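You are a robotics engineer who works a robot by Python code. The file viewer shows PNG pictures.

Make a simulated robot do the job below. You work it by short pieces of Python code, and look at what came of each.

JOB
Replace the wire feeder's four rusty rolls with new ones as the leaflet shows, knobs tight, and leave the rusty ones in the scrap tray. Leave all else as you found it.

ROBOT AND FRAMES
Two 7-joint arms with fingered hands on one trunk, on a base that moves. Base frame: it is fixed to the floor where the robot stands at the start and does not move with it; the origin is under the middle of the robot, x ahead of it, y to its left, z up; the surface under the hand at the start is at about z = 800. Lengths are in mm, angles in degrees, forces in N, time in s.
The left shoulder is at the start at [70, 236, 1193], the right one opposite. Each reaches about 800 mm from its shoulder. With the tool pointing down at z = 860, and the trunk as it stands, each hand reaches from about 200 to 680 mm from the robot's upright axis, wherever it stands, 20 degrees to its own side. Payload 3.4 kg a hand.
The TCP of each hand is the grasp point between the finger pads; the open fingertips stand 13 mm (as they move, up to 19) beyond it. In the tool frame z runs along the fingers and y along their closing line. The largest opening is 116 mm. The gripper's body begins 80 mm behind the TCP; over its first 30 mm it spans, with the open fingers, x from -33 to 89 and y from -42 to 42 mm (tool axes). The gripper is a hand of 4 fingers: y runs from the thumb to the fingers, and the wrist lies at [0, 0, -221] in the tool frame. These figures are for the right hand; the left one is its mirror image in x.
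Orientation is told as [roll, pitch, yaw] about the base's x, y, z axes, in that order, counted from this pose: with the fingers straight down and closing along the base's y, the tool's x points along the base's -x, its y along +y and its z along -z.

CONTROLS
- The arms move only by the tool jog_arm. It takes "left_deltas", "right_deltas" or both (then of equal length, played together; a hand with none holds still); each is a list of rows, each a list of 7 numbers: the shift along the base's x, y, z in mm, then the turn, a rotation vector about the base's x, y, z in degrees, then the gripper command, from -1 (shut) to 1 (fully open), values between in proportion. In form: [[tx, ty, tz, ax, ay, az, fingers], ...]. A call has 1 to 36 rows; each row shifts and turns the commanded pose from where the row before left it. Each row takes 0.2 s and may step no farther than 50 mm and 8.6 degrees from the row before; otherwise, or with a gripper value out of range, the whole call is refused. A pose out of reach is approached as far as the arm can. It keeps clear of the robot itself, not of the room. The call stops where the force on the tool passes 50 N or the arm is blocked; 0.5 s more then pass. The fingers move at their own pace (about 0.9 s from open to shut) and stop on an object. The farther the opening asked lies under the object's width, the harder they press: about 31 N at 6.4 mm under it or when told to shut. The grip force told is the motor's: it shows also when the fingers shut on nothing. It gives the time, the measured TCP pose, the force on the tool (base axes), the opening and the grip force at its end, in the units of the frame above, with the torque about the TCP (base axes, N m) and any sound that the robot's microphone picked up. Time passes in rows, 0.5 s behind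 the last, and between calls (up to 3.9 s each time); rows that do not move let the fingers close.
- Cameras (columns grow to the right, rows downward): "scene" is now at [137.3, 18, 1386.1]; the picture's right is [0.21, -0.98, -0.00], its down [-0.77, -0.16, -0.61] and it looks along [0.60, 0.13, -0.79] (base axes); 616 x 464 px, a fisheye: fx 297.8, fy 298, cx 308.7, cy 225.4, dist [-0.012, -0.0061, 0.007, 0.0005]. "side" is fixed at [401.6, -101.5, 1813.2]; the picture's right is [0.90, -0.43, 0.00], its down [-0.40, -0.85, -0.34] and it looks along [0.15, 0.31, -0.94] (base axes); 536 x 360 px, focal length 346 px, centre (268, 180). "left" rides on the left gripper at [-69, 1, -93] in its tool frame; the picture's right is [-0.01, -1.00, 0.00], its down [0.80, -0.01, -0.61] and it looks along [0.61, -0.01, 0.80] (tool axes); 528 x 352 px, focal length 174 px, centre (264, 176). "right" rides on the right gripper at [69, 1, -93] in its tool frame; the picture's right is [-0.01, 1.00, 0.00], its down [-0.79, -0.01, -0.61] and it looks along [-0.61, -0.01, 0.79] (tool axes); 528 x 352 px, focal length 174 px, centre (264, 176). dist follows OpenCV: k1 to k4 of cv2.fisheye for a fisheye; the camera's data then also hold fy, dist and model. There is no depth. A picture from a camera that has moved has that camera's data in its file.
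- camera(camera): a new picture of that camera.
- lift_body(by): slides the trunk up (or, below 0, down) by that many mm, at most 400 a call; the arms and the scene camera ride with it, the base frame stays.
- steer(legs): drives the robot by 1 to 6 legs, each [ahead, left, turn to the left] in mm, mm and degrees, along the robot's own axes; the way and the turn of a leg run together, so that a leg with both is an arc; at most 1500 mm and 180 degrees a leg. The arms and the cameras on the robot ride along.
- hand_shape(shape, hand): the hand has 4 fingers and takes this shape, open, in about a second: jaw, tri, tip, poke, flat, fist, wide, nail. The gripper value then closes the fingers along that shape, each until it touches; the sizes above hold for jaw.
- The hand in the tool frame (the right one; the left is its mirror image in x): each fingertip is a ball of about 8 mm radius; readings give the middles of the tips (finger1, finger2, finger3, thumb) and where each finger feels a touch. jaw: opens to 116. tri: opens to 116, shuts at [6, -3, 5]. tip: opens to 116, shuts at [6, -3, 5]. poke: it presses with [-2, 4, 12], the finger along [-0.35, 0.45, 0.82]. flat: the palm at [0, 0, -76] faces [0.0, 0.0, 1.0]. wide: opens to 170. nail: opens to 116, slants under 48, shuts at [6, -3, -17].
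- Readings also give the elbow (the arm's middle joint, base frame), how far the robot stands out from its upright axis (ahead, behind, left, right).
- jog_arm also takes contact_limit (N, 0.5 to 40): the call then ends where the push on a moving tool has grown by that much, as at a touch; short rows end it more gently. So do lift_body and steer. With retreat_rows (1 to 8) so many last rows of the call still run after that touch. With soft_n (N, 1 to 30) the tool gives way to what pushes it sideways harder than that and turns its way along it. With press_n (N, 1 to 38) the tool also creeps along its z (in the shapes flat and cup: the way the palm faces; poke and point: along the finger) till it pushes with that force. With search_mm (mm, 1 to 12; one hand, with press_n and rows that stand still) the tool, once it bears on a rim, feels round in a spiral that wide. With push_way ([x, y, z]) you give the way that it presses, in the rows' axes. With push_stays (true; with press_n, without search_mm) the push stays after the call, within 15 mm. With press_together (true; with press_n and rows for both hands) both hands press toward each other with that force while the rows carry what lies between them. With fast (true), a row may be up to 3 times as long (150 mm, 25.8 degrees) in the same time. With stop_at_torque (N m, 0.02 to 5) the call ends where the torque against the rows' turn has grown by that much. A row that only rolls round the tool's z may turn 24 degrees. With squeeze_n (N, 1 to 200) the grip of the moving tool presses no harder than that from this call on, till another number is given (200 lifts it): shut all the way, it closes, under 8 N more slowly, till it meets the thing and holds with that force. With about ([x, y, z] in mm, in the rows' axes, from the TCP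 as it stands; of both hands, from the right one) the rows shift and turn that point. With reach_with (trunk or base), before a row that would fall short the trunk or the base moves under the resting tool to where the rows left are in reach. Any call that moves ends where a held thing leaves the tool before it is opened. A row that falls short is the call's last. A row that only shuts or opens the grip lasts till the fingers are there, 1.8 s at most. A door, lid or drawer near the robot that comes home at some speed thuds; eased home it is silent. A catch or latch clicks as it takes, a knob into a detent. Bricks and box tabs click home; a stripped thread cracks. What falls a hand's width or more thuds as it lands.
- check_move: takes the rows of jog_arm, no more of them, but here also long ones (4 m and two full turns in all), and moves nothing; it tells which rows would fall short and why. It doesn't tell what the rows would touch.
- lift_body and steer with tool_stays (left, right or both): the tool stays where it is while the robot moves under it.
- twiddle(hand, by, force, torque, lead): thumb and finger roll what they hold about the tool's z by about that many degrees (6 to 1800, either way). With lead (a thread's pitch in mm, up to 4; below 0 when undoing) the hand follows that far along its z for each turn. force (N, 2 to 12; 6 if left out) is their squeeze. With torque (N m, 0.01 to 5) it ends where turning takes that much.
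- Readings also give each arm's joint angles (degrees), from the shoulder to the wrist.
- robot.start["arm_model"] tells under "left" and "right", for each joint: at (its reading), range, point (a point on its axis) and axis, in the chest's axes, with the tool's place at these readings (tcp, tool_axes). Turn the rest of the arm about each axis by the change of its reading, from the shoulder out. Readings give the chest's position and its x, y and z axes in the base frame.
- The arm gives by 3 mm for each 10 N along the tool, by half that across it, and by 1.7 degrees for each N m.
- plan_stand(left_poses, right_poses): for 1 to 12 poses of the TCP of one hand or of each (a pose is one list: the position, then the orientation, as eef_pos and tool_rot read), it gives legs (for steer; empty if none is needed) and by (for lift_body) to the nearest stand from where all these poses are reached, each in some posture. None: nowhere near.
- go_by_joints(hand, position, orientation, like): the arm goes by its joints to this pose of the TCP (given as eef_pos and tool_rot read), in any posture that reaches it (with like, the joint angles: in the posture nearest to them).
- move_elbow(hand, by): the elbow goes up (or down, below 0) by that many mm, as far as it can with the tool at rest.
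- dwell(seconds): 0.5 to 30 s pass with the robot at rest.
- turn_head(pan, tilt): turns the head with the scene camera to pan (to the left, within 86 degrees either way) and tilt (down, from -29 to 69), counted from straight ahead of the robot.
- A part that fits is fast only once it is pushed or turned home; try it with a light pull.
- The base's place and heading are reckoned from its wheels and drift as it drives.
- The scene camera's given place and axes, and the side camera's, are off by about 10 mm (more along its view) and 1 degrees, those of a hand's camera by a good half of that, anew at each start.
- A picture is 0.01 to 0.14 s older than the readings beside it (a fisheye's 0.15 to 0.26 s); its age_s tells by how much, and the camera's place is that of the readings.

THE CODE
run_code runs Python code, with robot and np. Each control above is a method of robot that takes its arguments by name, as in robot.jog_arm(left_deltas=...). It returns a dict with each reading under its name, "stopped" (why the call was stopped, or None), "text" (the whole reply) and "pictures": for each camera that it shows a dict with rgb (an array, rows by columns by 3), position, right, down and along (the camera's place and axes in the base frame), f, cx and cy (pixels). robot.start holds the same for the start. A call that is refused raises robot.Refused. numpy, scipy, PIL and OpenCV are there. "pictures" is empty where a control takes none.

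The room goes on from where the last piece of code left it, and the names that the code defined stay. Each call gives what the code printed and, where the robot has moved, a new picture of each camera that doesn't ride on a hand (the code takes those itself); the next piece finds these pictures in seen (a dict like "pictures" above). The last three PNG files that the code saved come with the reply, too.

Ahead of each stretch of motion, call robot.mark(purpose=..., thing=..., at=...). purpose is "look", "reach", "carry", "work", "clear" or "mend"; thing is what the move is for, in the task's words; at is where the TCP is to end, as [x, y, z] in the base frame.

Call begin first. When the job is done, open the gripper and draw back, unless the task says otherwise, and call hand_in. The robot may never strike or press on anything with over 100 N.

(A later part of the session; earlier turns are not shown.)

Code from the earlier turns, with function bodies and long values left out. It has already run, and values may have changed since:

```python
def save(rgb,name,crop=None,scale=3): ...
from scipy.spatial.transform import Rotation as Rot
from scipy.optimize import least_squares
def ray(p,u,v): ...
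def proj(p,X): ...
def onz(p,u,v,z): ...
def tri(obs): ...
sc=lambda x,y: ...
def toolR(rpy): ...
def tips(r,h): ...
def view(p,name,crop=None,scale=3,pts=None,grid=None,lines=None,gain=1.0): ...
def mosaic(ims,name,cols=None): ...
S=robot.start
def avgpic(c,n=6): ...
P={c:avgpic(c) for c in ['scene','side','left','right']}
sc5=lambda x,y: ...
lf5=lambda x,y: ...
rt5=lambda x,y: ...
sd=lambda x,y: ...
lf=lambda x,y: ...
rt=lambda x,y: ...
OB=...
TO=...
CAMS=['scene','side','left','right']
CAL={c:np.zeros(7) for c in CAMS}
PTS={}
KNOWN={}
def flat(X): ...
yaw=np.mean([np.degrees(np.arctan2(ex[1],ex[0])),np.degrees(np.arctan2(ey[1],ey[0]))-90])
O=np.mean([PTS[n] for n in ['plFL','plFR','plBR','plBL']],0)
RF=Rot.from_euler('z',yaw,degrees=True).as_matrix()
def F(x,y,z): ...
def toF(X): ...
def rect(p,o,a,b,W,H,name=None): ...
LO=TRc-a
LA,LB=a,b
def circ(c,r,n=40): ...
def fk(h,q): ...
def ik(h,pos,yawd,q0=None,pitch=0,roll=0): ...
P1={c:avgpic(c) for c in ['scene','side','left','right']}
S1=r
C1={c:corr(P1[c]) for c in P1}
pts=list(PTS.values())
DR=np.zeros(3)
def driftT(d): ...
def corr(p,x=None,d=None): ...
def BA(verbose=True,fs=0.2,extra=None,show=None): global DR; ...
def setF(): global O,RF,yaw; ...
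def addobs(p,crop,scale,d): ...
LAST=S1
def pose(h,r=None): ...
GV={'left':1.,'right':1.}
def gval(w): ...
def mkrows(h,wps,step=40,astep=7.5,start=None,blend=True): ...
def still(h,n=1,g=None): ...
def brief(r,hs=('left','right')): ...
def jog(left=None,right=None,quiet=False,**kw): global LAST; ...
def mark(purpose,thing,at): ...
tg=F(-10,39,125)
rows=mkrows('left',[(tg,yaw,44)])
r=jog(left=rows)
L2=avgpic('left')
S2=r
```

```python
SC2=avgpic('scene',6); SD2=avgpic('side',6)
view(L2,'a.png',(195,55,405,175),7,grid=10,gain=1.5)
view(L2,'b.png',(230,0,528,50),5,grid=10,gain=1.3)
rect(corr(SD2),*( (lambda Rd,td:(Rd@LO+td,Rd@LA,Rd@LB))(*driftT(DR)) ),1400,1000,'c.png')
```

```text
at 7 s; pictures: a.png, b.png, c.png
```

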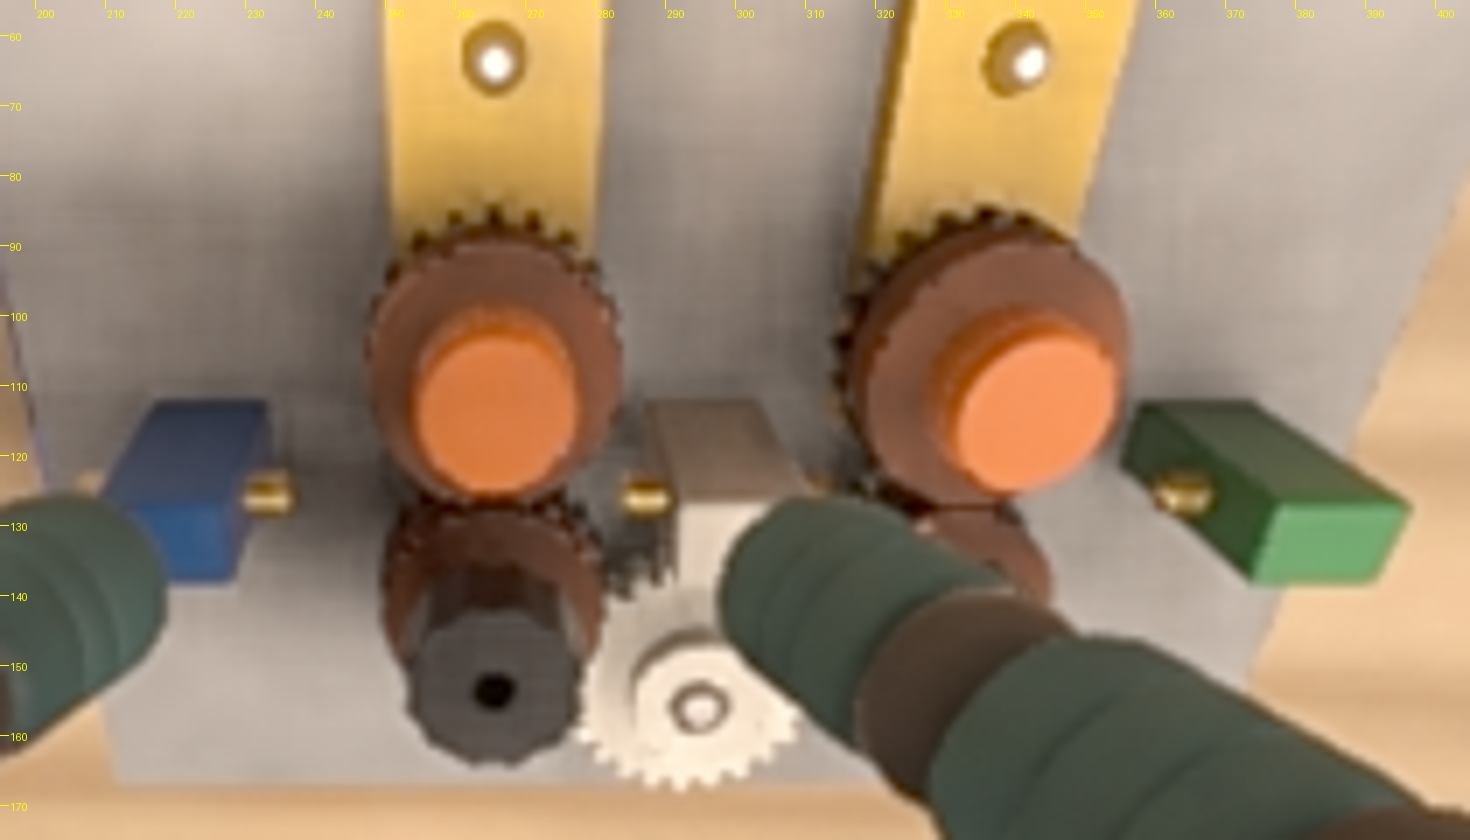

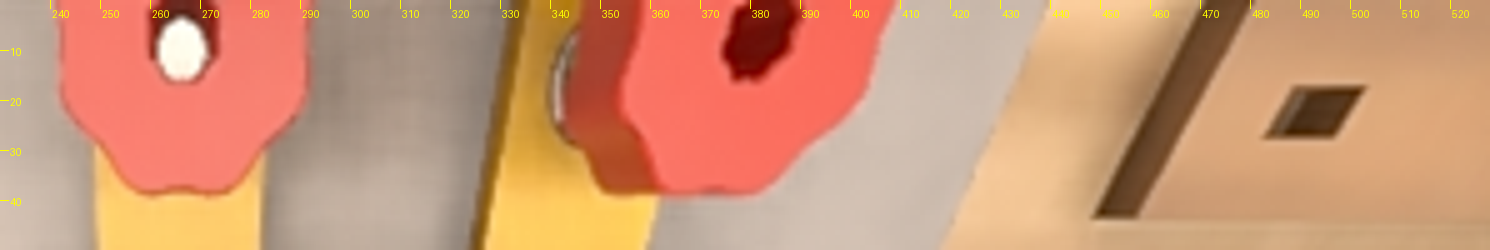

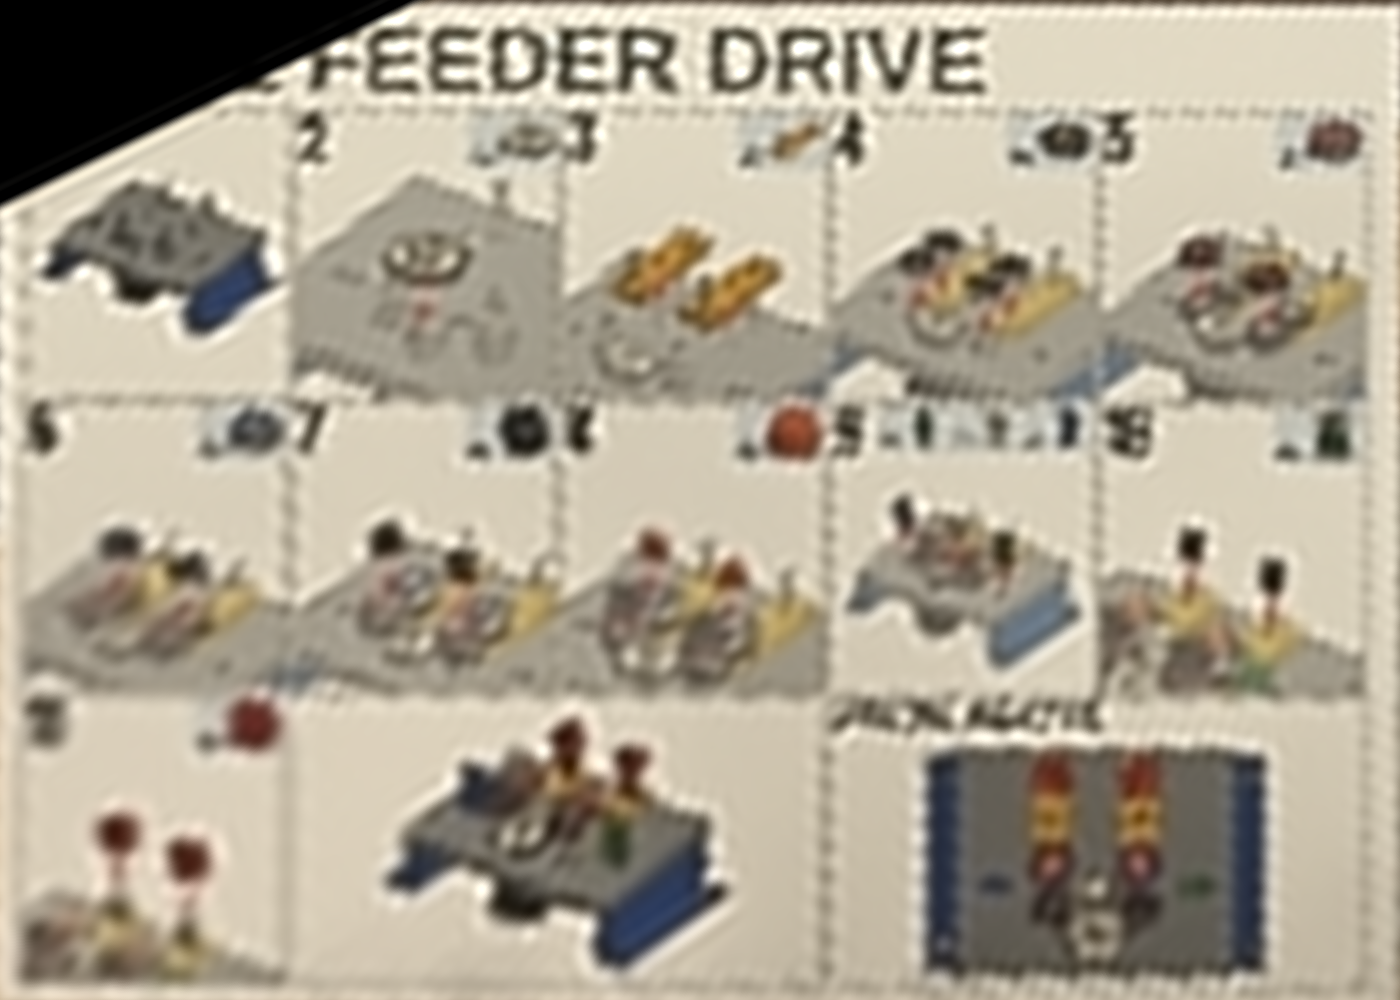

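```python
addobs(L2,(195,55),7,dict(orL=(496,412),orR=(1036,411),bkL=(494,691),gear=(699,707),plFL=(117,785),pinL=(495,62),pinR=(1030,62),grTFL=(1251,584),grTBR=(1410,507)))
addobs(L2,(230,0),5,dict(slot1=(1315,112),rdR=(760,38)))
addobs(L2,(0,0),2.7,dict(blueL=(280,287),blueR=(1353,396)))
addobs(P1['scene'],(250,205),5,dict(pinL=(431,289),pinR=(631,320)))
addobs(P['side'],(240,150),8,dict(pinL=(571,411),pinR=(731,551)))
OB.pop('grTFL');OB.pop('grTBR')
TO+=[(L2,S2,'left',0,557/2.7,375/2.7),(L2,S2,'left',1,584/2.7,508/2.7),(L2,S2,'left',2,812/2.7,510/2.7),(L2,S2,'left',3,838/2.7,376/2.7),
(SC2,S2,'left',0,230+425/5,120+577/5),(SC2,S2,'left',1,230+397/5,120+686/5),(SC2,S2,'left',2,230+614/5,120+723/5),(SC2,S2,'left',3,230+632/5,120+611/5)]
BA(extra=flat)
def box(c,hx,hy,z):
    return [F(c[0]+a*hx,c[1]+b*hy,z) for a,b in[(1,1),(1,-1),(-1,-1),(-1,1),(1,1)]]
def model():
    L=[]
    for s in(1,-1):
        L+=[circ(F(-38.4,36*s,56),13),circ(F(-1.2,36*s,47.5),10.5),circ(F(-38.4,36*s,36),18),circ(F(-1.2,36*s,36),18),box((-19.8,s*88),7,9,48)]
    L+=[box((-19.8,0),7,9,48),circ(F(-57.3,0,30),12),circ(F(-57.3,0,24),24)]
    return L
view(corr(L2),'a.png',(195,75,405,175),7,lines=model(),gain=1.5)
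view(corr(P1['scene']),'b.png',(285,255,425,335),10,lines=model(),gain=1.5)
mosaic([view(corr(P['left']),None,(320,0,480,90),8,lines=model(),gain=1.3),view(corr(P['right']),None,(320,70,480,160),8,lines=model(),gain=1.3)],'c.png',1)
```

```text
cost 69.4 dy,dz [ 0.5 -1.4] drift [4.98, -3.51, -0.88]
scene [-11.16, -10.44, 12.39, 0.43, 0.41, -0.15, 0.09]
side [1.28, -1.3, 5.59, -0.09, -0.24, -0.05, 0.09]
left [4.02, 1.55, 8.32, -0.37, -0.45, 0.45, 0.1]
right [-1.81, -0.48, 3.22, 0.16, -0.66, 0.05, -0.1]
O [608.3  43.6 872.5] yaw 20.44
bkL [559.8  63.9 928.6] [-38.4  35.9  56.1] maxerr 0.5 [('sc', [-0.1, -0.3]), ('le', [0.1, 0.2])]
bkR [584.7  -3.5 928.7] [-38.5 -35.9  56.2] maxerr 0.5 [('ri', [0.2, -0.5]), ('sc', [-0.2, -0.1])]
orL [595.1  76.8 919.6] [-0.8 35.7 47.1] maxerr 0.7 [('sc', [0.5, 0.2]), ('le', [0.3, 0.3])]
orR [620.3   9.8 919.6] [ -0.5 -36.   47.2] maxerr 0.5 [('sc', [0.2, -0.2]), ('le', [-0.3, 0.1])]
rdL [660.9 101.2 934.3] [69.4 35.5 61.8] maxerr 0.6 [('sc', [0.2, -0.1]), ('ri', [0.2, 0.4])]
rdR [686.1  34.4 934.2] [ 69.7 -35.9  61.7] maxerr 0.7 [('ri', [0.2, 0.7]), ('le', [0.2, 0.2])]
gear [554.7  23.7 902.3] [-57.1   0.   29.8] maxerr 0.6 [('sc', [-0.1, -0.2]), ('le', [0.2, 0.1])]
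white [589.6  36.7 920.6] [-19.9  -0.   48.1] maxerr 0.6 [('ri', [0.2, -0.1]), ('sc', [-0.3, -0.3])]
plFL [480.5 118.  872.4] [-93.8 114.3  -0.1] maxerr 1.0 [('le', [-0.4, 0.9]), ('le', [0.5, -0.3])]
plFR [559.5 -96.6 872.7] [ -94.7 -114.3    0.3] maxerr 0.7 [('le', [-0.3, -0.6]), ('sc', [-0.3, 0.0])]
plBR [736.8 -30.3 872.2] [  94.6 -114.2   -0.3] maxerr 0.6 [('le', [0.3, 0.5]), ('ri', [0.2, 0.1])]
plBL [656.3 183.5 872.6] [ 93.8 114.2   0.2] maxerr 0.7 [('le', [-0.1, 0.7]), ('ri', [-0.6, 0.1])]
boltFL [498.8 139.5 812.5] [-69.1 128.  -60. ] maxerr 0.6 [('si', [0.4, 0.1]), ('le', [-0.5, 0.3])]
boltBL [629.  187.7 812.4] [ 69.8 127.8 -60. ] maxerr 0.6 [('si', [0.1, 0.2]), ('le', [-0.5, 0.4])]
boltFR [ 587.  -101.1  812.4] [ -70.5 -128.1  -60.1] maxerr 0.9 [('ri', [-0.3, -0.4]), ('si', [-0.1, 0.2])]
boltBR [718.  -51.7 812.4] [  69.5 -127.7  -60.1] maxerr 0.3 [('si', [0.1, -0.3]), ('ri', [-0.0, -0.1])]
slot1 [ 753.1 -144.7  816.4] [  69.9 -227.   -56.1] maxerr 0.5 [('ri', [-0.0, 0.0]), ('le', [0.5, -0.0])]
slot2 [ 775.1 -202.9  816.4] [  70.2 -289.3  -56.1] maxerr 0.3 [('sc', [-0.0, 0.0]), ('ri', [-0.1, 0.0])]
slot3 [ 796.6 -260.5  816.4] [  70.2 -350.8  -56.1] maxerr 0.1 [('sc', [-0.0, 0.1]), ('ri', [-0.0, -0.0])]
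redB [777.9 141.7 814.5] [193.2  32.6 -58. ] maxerr 0.8 [('le', [-0.6, 0.3]), ('ri', [-0.4, 0.7])]
blueL [489.  295.  814.4] [-24.  277.2 -58.1] maxerr 0.4 [('le', [-0.4, 0.0]), ('le', [0.2, 0.1])]
redL [347.5 487.3 814.4] [-89.4 506.8 -58.1] maxerr 0.6 [('le', [0.4, -0.3]), ('sc', [-0.1, -0.2])]
blueR [ 651.7 -341.   814. ] [ -93.7 -375.6  -58.4] maxerr 0.9 [('le', [0.0, -0.1]), ('le', [0.5, 0.8])]
leafBR [768.  273.3 809. ] [229.8 159.4 -63.5] maxerr 1.6 [('le', [-0.3, 0.5]), ('ri', [-1.5, 0.4])]
pinL [629.6  89.8 886.9] [36.1 35.8 14.4] maxerr 0.3 [('sc', [-0.3, -0.1]), ('si', [-0.2, 0.1])]
pinR [654.8  22.1 887.9] [ 36.1 -36.5  15.4] maxerr 0.2 [('sc', [0.2, -0.1]), ('si', [-0.0, 0.0])]
at 7 s; pictures: a.png, b.png, c.png
```

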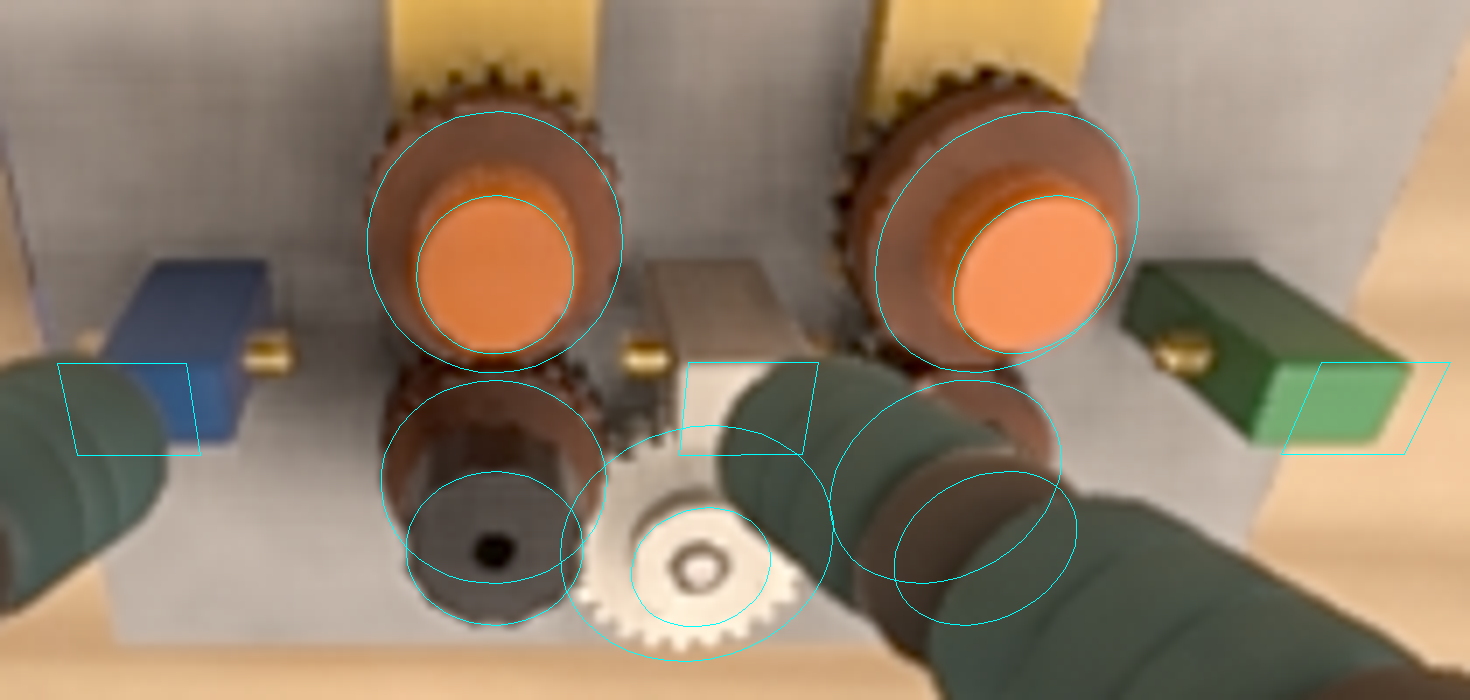

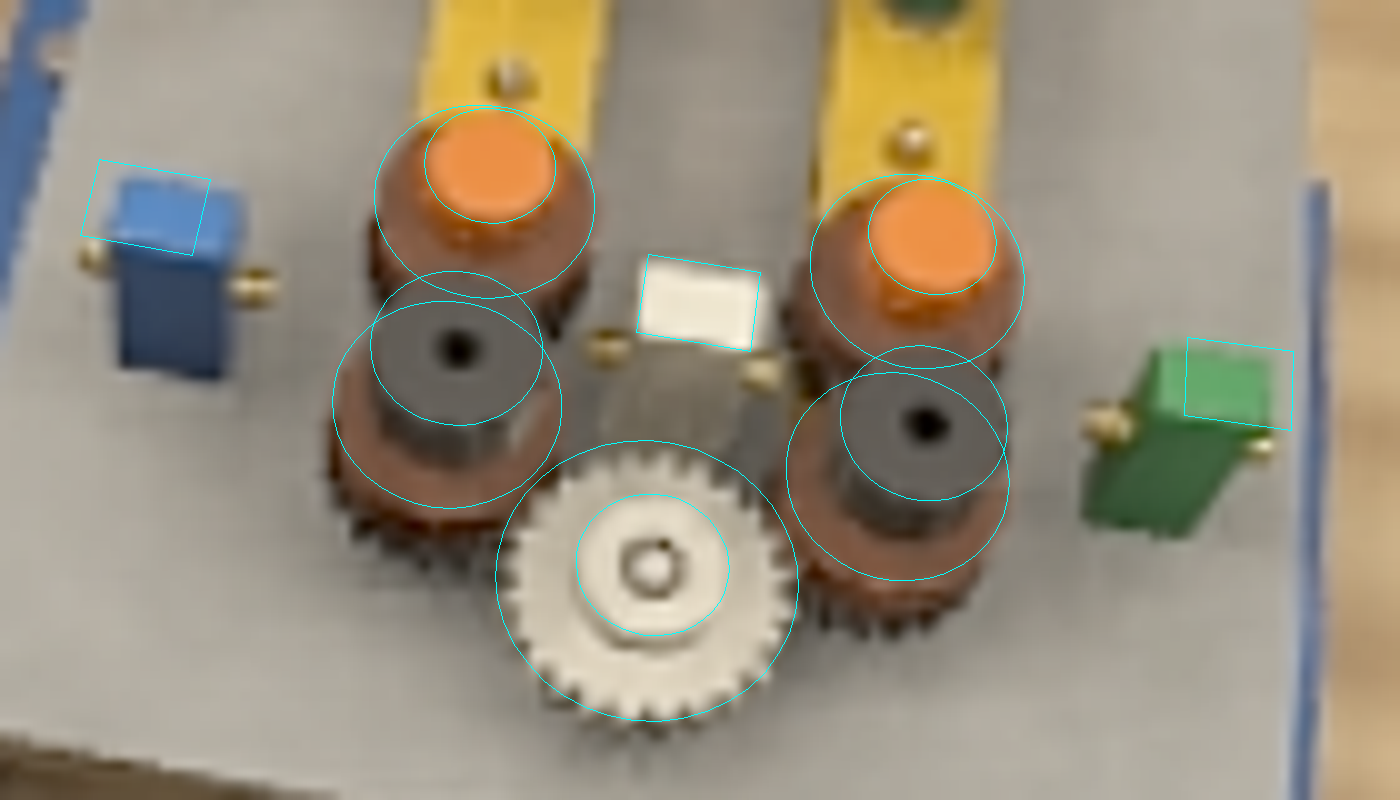

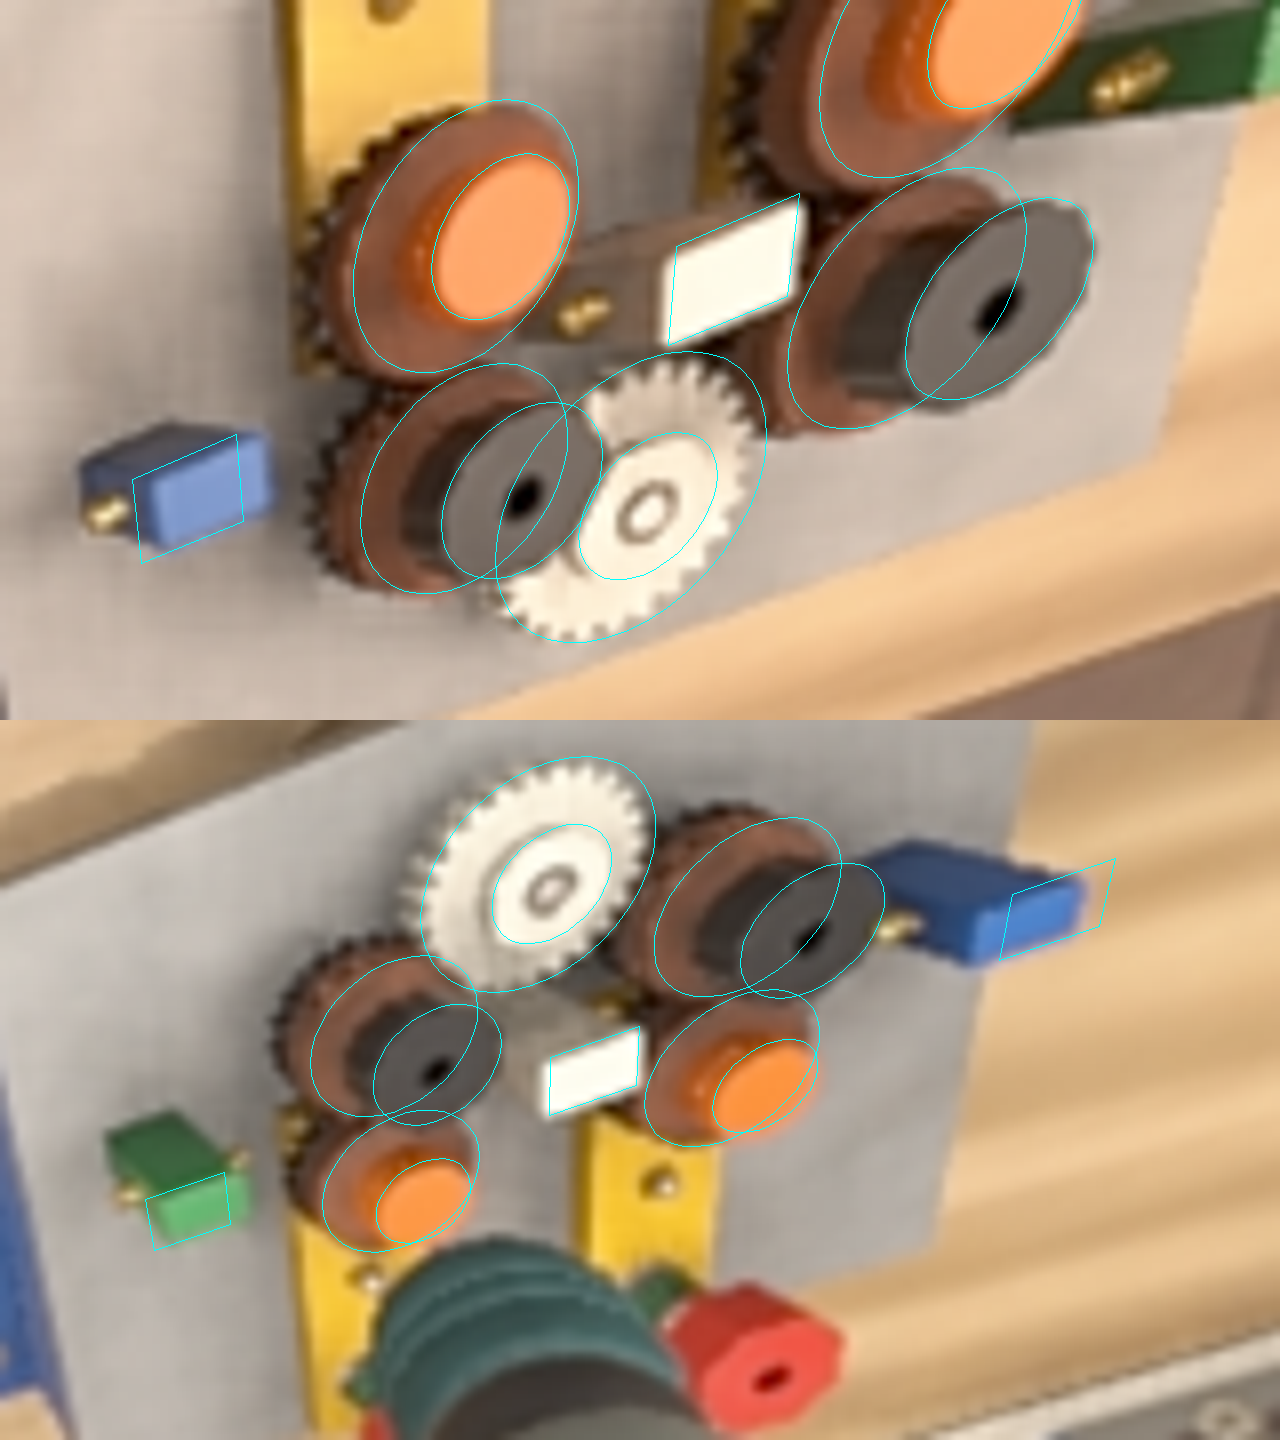

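```python
def pairoff(h,pair):
    # tool-frame middle of a finger pair: 'A' = finger1+thumb (camera side), 'B' = finger2+finger3
    sx=-1 if h=='left' else 1
    return np.array([19.2*sx*(1 if pair=='A' else -1),0,5.])
def tcp_for(h,pair,X,R): return np.asarray(X,float)-R@pairoff(h,pair)
def pinch(h,pair,r=None):
    t=tips(r or LAST,h); return (t[0]+t[3])/2 if pair=='A' else (t[1]+t[2])/2
def RY(d): return toolR([0,0,yaw+d])
R=RY(0)
g=tcp_for('left','B',F(-1,36,43.8),R)
mark('reach','left orange cap',g)
r=jog(left=mkrows('left',[(g+[0,0,22],R,32,25)]),quiet=True)
print(toF(pinch('left','B')))
r=jog(left=mkrows('left',[(g,R,32,6)]),contact_limit=3)
print(toF(pinch('left','B')))
L3=avgpic('left',4); S3=r
view(corr(L3),'a.png',scale=2.7,lines=model(),pts=tips(r,'left'),gain=1.4)
```

```text
[-2.2 34.2 66.5]
t 10.1 stopped: None
left F-pos [18.  35.6 48.7] rot [-0.1, -0.2, 20.5] f [0.3, -0.9, -0.5] tq [0.0, -0.01, 0.0] open 32.5 gf 0.1 q [ 90.  26. -90. 108. -90.  90.  -8.]
   tips F [[36.9, 59.6, 44.8], [-1.1, 59.9, 43.8], [-1.0, 11.7, 44.6], [36.6, 11.5, 44.0]]
   extra {"left joints allow a turn about the tool's z of": [160.0, -180.0]}
[-1.  35.8 44.2]
at 10 s; pictures: scene, side, a.png
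```

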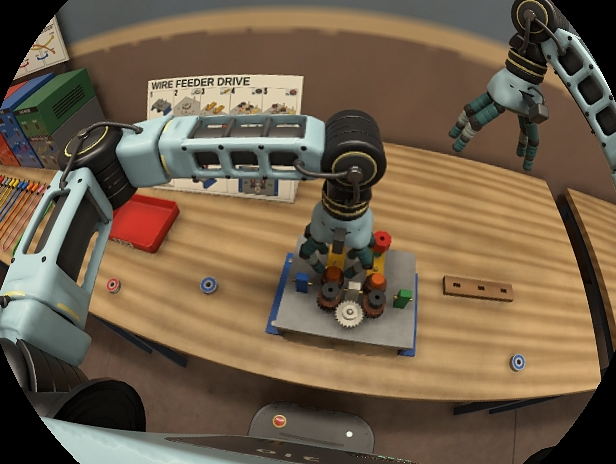

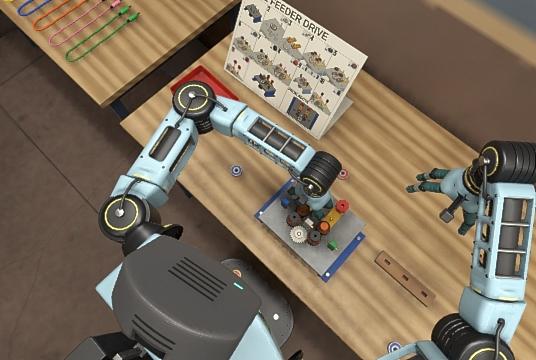

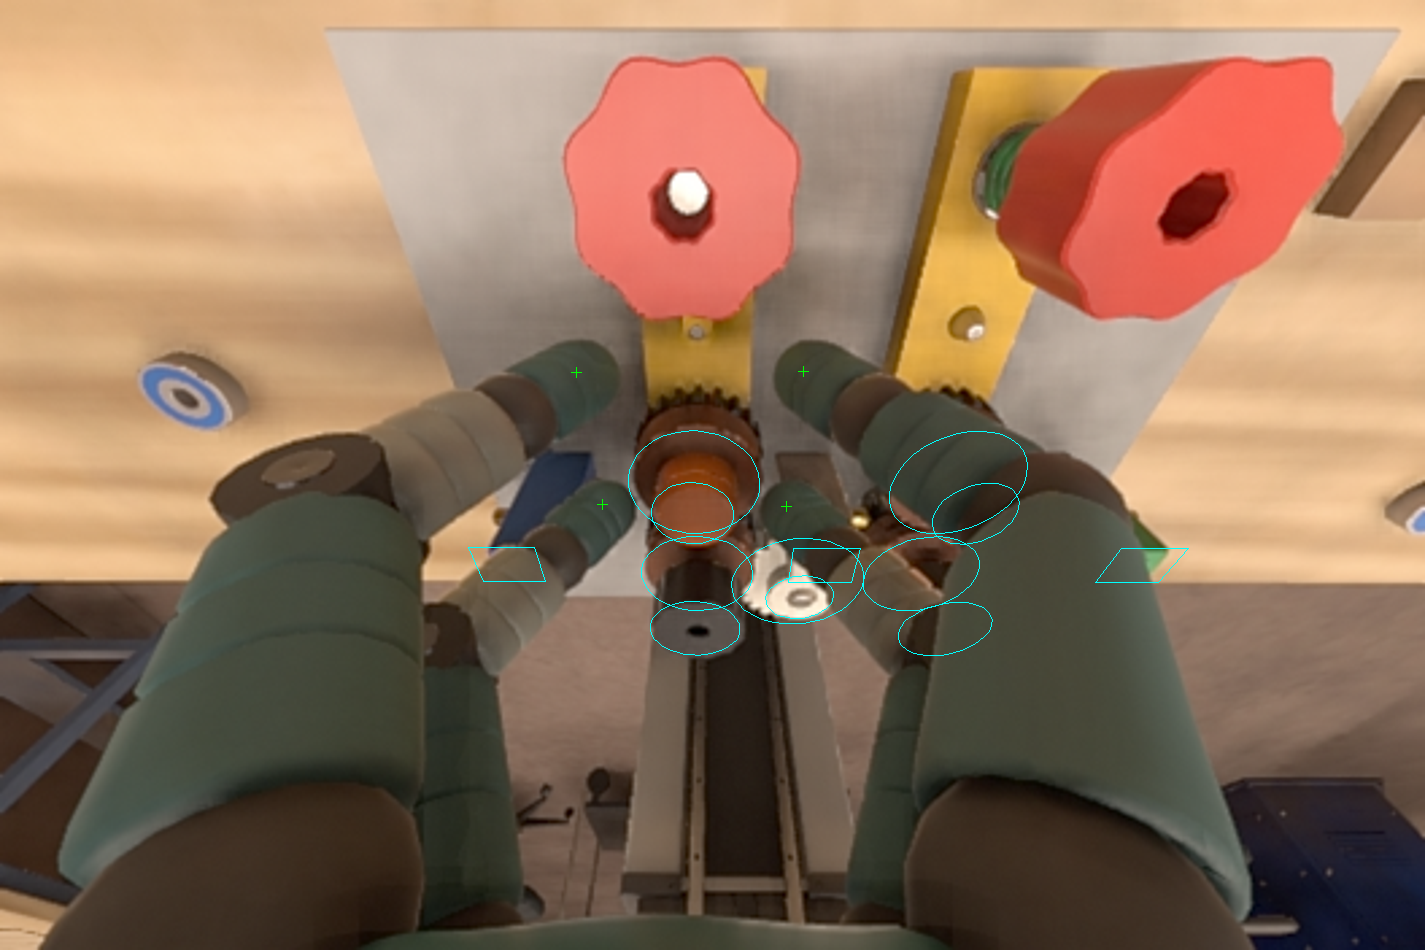

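```python
rr=robot.camera(camera='left'); print(rr.keys())
mark('work','left orange cap',g+[0,0,15])
r=jog(left=still('left',3,gval(13))); print(r['text'])
L4=avgpic('left',4); S4=r
view(corr(L4),'a.png',(160,110,370,260),6,pts=tips(r,'left'),gain=1.4)
```

```text
dict_keys(['stopped', 'text', 'taken', 'pictures'])
t 12.2 stopped: None
left F-pos [17.9 33.7 48.8] rot [-0.1, -0.2, 20.5] f [1.5, -1.0, 3.9] tq [-0.07, 0.05, 0.0] open 11.6 gf 0.1 q [ 90.  26. -90. 108. -90.  90.  -8.]
   tips F [[37.2, 47.5, 44.3], [-1.7, 50.6, 43.1], [-1.1, 16.4, 43.3], [37.2, 19.8, 43.9]]
   extra {'left_mean force': [0.66, 0.04, 1.07], 'left_touch': [None, [20.5, 11.1, 5.7], [19.8, -10.9, 5.5], None], 'right_mean force': [0.05, 0.11, 0.02], "left joints allow a turn about the tool's z of": [160.0, -180.0]}
clock: 12.2
left_eef_pos: [613.3, 81.5, 921.3]
left_tool_rot: [-0.1, -0.2, 20.5]
left_force: [1.5, -1.0, 3.9]
left_mean force: [0.66, 0.04, 1.07]
left_torque: [-0.07, 0.05, 0.0]
left_opening: 11.6
left_gripper_force: 0.1
left_shape: tip
left_fingertips: [[-19.3, 13.8, 4.6], [19.6, 16.9, 5.6], [19.1, -17.3, 5.5], [-19.2, -13.9, 5.0]]
left_touch: [-, [20.5, 11.1, 5.7], [19.8, -10.9, 5.5], -]
left_joint angles: [90.0, 26.5, -89.8, 107.5, -90.2, 90.1, -8.4]
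left_elbow: [438.1, 332.1, 1141.8]
right_eef_pos: [823.8, -79.4, 1097.9]
right_tool_rot: [0.1, 0.0, 19.9]
right_force: [-0.3, -0.2, -0.1]
right_mean force: [0.05, 0.11, 0.02]
right_torque: [-0.02, -0.01, -0.01]
right_opening: 116.0
right_gripper_force: 0.1
right_shape: jaw
right_fingertips: [[19.0, 65.6, 5.0], [-18.9, 65.9, 5.9], [-19.3, -65.8, 5.4], [18.9, -66.6, 5.2]]
right_joint angles: [99.1, 28.9, -70.5, 68.3, -91.4, 115.1, 130.5]
right_elbow: [659.7, -303.7, 1193.1]
left joints allow a turn about the tool's z of: [160.0, -180.0]
trunk travel left (down, up): [-650.0, 290.0]
robot x, y, heading: [244.6, -92.0, 20.0]
stands out: [600.0, 263.0, 386.0, 419.0]
chest position: [247.4, -90.8, 1143.3]
chest axes: [[0.9398, 0.3418, -0.0032], [-0.3418, 0.9398, 0.0004], [0.0031, 0.0007, 1.0]]
head pan, tilt: [12.0, 51.9]
at 12 s; pictures: scene, side, a.png
```

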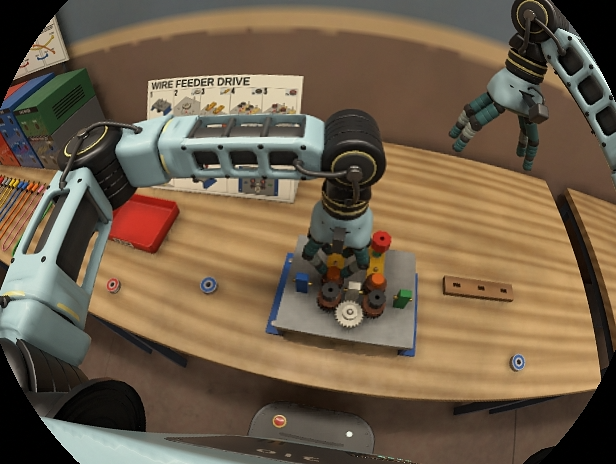

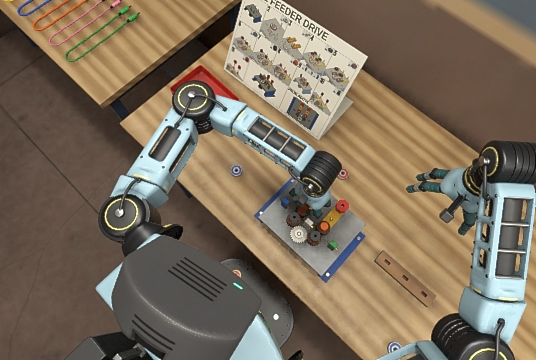

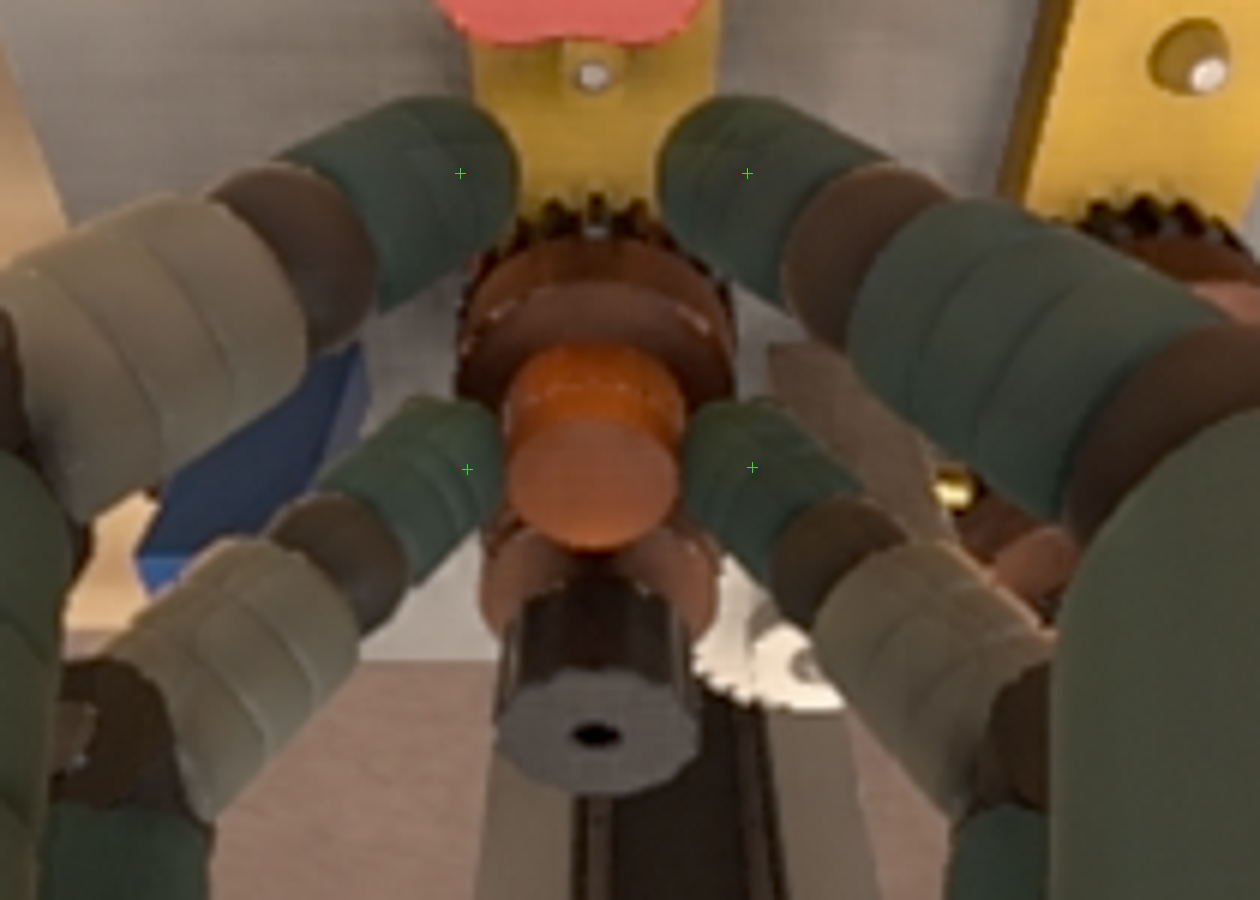

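```python
def camtool(p,r,h):
    t,R=pose(h,r); A=np.stack([p['right'],p['down'],p['along']],1)
    return R.T@(p['position']-t),R.T@A
for p,r_ in[(P['left'],S),(P1['left'],S1),(L2,S2),(L3,S3),(L4,S4)]:
    a,b=camtool(p,r_,'left'); print(np.round(a,2).tolist(),np.round(b[:,2],4).tolist(),np.round(b[:,0],4).tolist())
for p,r_ in[(P['right'],S),(P1['right'],S1)]:
    a,b=camtool(p,r_,'right'); print(np.round(a,2).tolist(),np.round(b[:,2],4).tolist(),np.round(b[:,0],4).tolist())
print(rr['text'],rr['taken'])
r=robot.dwell(seconds=0.5); LAST=r; brief(r,['left'])
```

```text
[-67.84, 0.02, -93.12] [0.6065, -0.0077, 0.7951] [-0.0108, -1.0, -0.0013]
[-70.56, -0.41, -94.02] [0.6055, -0.0066, 0.7958] [-0.0096, -0.9999, -0.001]
[-69.52, 0.89, -93.25] [0.6062, -0.0037, 0.7954] [-0.0093, -1.0, 0.0025]
[-68.73, -1.4, -93.36] [0.6075, -0.0018, 0.7944] [-0.0086, -0.9999, 0.0042]
[-70.2, 1.68, -93.76] [0.6066, -0.004, 0.795] [-0.0098, -1.0, 0.0025]
[70.84, -0.91, -92.22] [-0.6041, -0.004, 0.7969] [-0.0074, 1.0, -0.0006]
[72.3, 0.48, -92.87] [-0.6082, -0.0057, 0.7937] [-0.0074, 1.0, 0.0015]
taken 
t 12.7 stopped: None
left F-pos [18.1 33.8 48.6] rot [-0.1, -0.2, 20.5] f [0.9, 0.7, 2.5] tq [0.0, 0.0, 0.01] open 12.1 gf 0.0 q [ 90.  26. -90. 108. -90.  90.  -8.]
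   tips F [[37.4, 47.6, 44.1], [-1.5, 50.6, 42.9], [-1.0, 16.4, 43.1], [37.3, 19.9, 43.7]]
   extra {'left_mean force': [1.43, 0.29, 3.04], 'left_touch': [None, [20.2, 11.0, 6.2], [19.2, -10.7, 6.4], None], 'right_mean force': [0.22, -0.12, 0.28]}
at 13 s; pictures: scene, side
```

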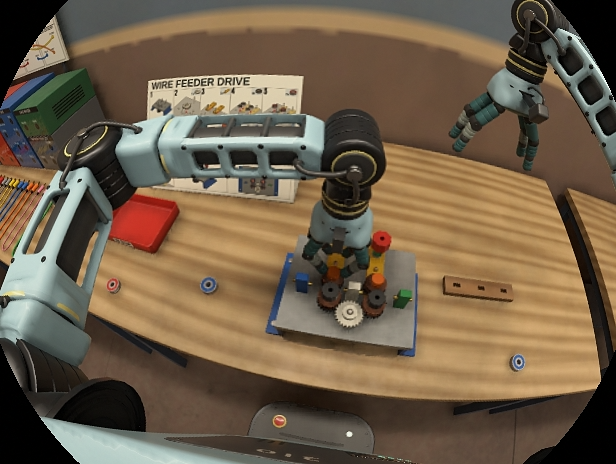

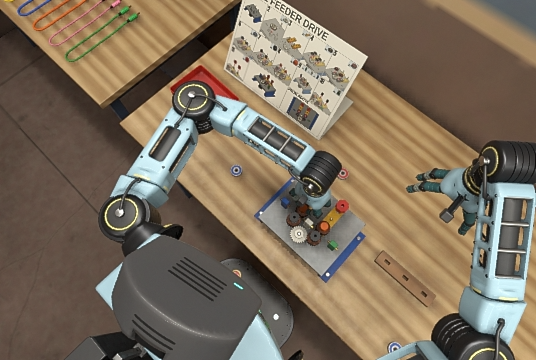

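```python
def up(h,d,n): return [[0,0,float(d/n),0,0,0,GV[h]]]*n
def touch(h,r=None):
    r=r or LAST; return r.get(h+'_touch')
r=jog(left=up('left',16,6),contact_limit=18)
L5=avgpic('left',4); S5=r
view(corr(L5),'a.png',(160,110,370,260),6,gain=1.4)
```

```text
t 14.3 stopped: None
left F-pos [20.3 34.3 65.8] rot [-0.1, -0.3, 20.5] f [-0.3, -0.1, 0.1] tq [-0.05, 0.03, -0.01] open 12.2 gf 0.1 q [ 91.  26. -88. 107. -88.  92.  -9.]
   tips F [[39.6, 48.1, 61.3], [0.7, 48.5, 60.7], [1.7, 20.4, 62.2], [39.5, 20.4, 61.0]]
   extra {"left joints allow a turn about the tool's z of": [160.0, -180.0]}
at 14 s; pictures: scene, side, a.png
```

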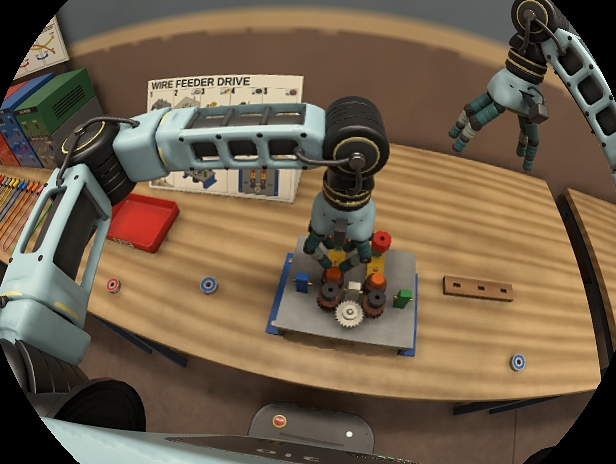

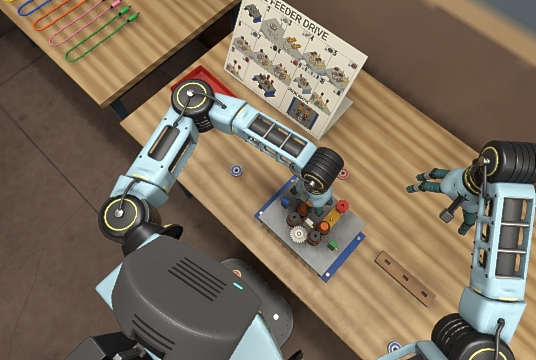

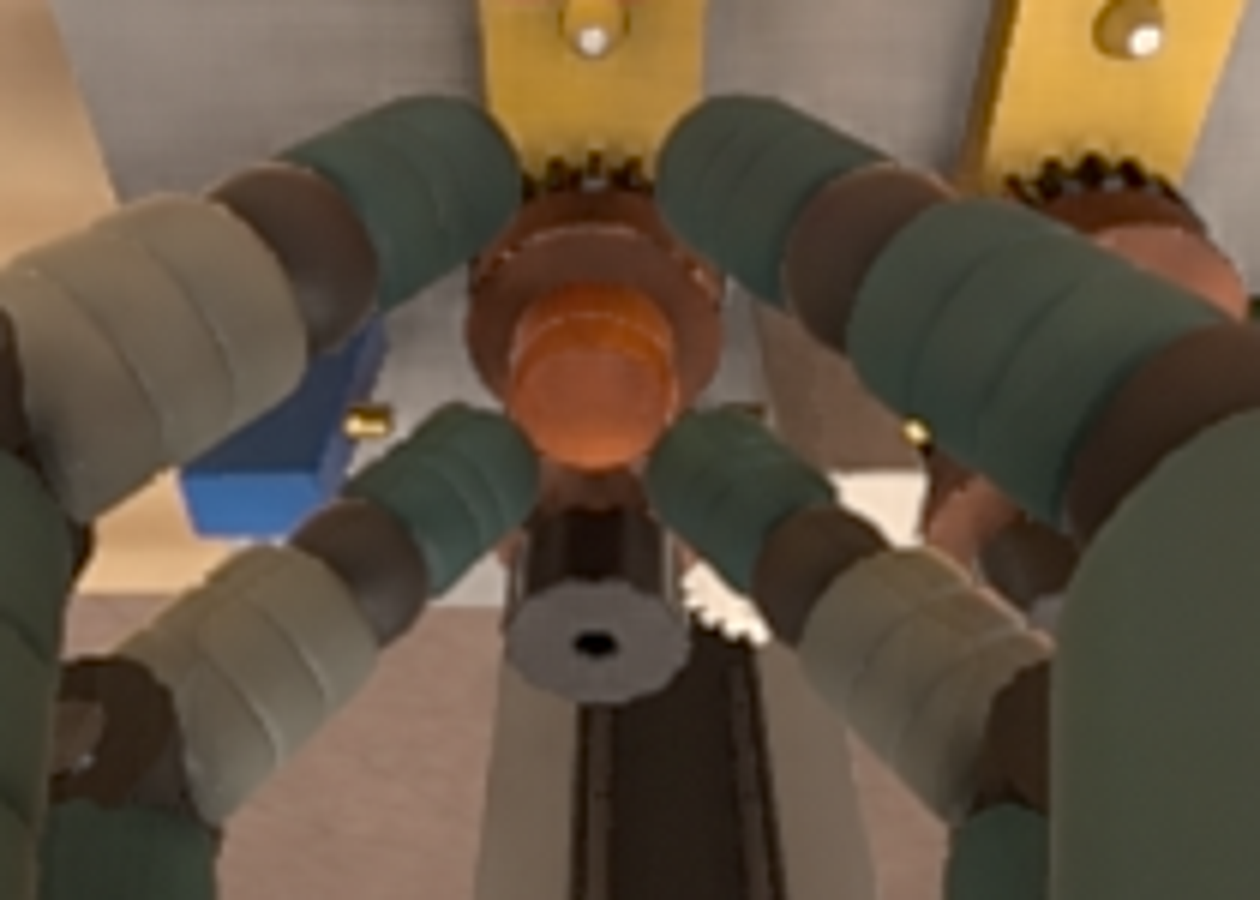

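```python
mark('mend','left orange cap',g)
g32=gval(32)
r=jog(left=[[0,0,0,0,0,0,g32],[0,0,-4,0,0,0,g32],[0,0,-6,0,0,0,g32],[0,0,-6,0,0,0,g32]],contact_limit=4)
r=jog(left=still('left',4,-1.))
print(r['left_fingertips'])
mark('work','left orange cap',g+[0,0,15])
r=jog(left=up('left',2.5,1)+still('left',2))
print(r['left_fingertips'])
L5=avgpic('left',4); S5=r
view(corr(L5),'a.png',(160,110,370,260),6,gain=1.4)
```

```text
t 16.3 stopped: None
left F-pos [19.5 34.5 50.6] rot [0.0, -0.3, 20.5] f [-0.7, 0.2, 0.5] tq [0.04, 0.0, 0.01] open 31.3 gf 0.0 q [ 90.  27. -90. 108. -90.  90.  -8.]
   tips F [[38.1, 58.6, 45.5], [-0.2, 58.7, 45.4], [0.3, 10.4, 45.7], [38.0, 10.3, 45.7]]
   extra {"left joints allow a turn about the tool's z of": [160.0, -180.0]}
t 18.8 stopped: None
left F-pos [20.6 36.  54. ] rot [-0.1, -0.3, 20.5] f [2.9, 2.4, 9.6] tq [-0.05, 0.1, 0.0] open 4.6 gf 30.8 q [ 90.  27. -89. 107. -90.  91.  -9.]
   tips F [[39.9, 42.8, 50.7], [1.6, 45.1, 51.9], [1.5, 25.8, 52.3], [39.6, 33.1, 50.9]]
   extra {'left_mean force': [1.15, 0.51, 3.34], 'left_touch': [None, [20.9, 9.8, 10.1], [20.6, -11.0, 10.3], None], 'right_mean force': [0.13, -0.06, -0.03], "left joints allow a turn about the tool's z of": [160.0, -180.0]}
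[[-19.3, 6.8, 3.4], [19.0, 9.1, 2.0], [19.1, -10.2, 1.6], [-19.0, -2.9, 3.2]]
t 19.5 stopped: None
left F-pos [20.6 36.  54. ] rot [0.0, -0.3, 20.5] f [1.8, 2.6, 4.1] tq [0.01, 0.02, -0.05] open 4.6 gf 31.0 q [ 90.  26. -89. 107. -90.  91.  -9.]
   tips F [[39.9, 42.8, 50.7], [1.6, 45.1, 51.9], [1.5, 25.8, 52.3], [39.6, 33.1, 50.9]]
   extra {'left_mean force': [1.92, 1.64, 4.42], 'left_touch': [None, [21.3, 9.6, 9.9], [21.3, -11.1, 9.2], None], 'right_mean force': [0.3, 0.23, 0.16], "left joints allow a turn about the tool's z of": [160.0, -180.0]}
[[-19.3, 6.8, 3.4], [19.0, 9.1, 2.0], [19.1, -10.2, 1.6], [-19.0, -2.9, 3.2]]
at 20 s; pictures: scene, side, a.png
```

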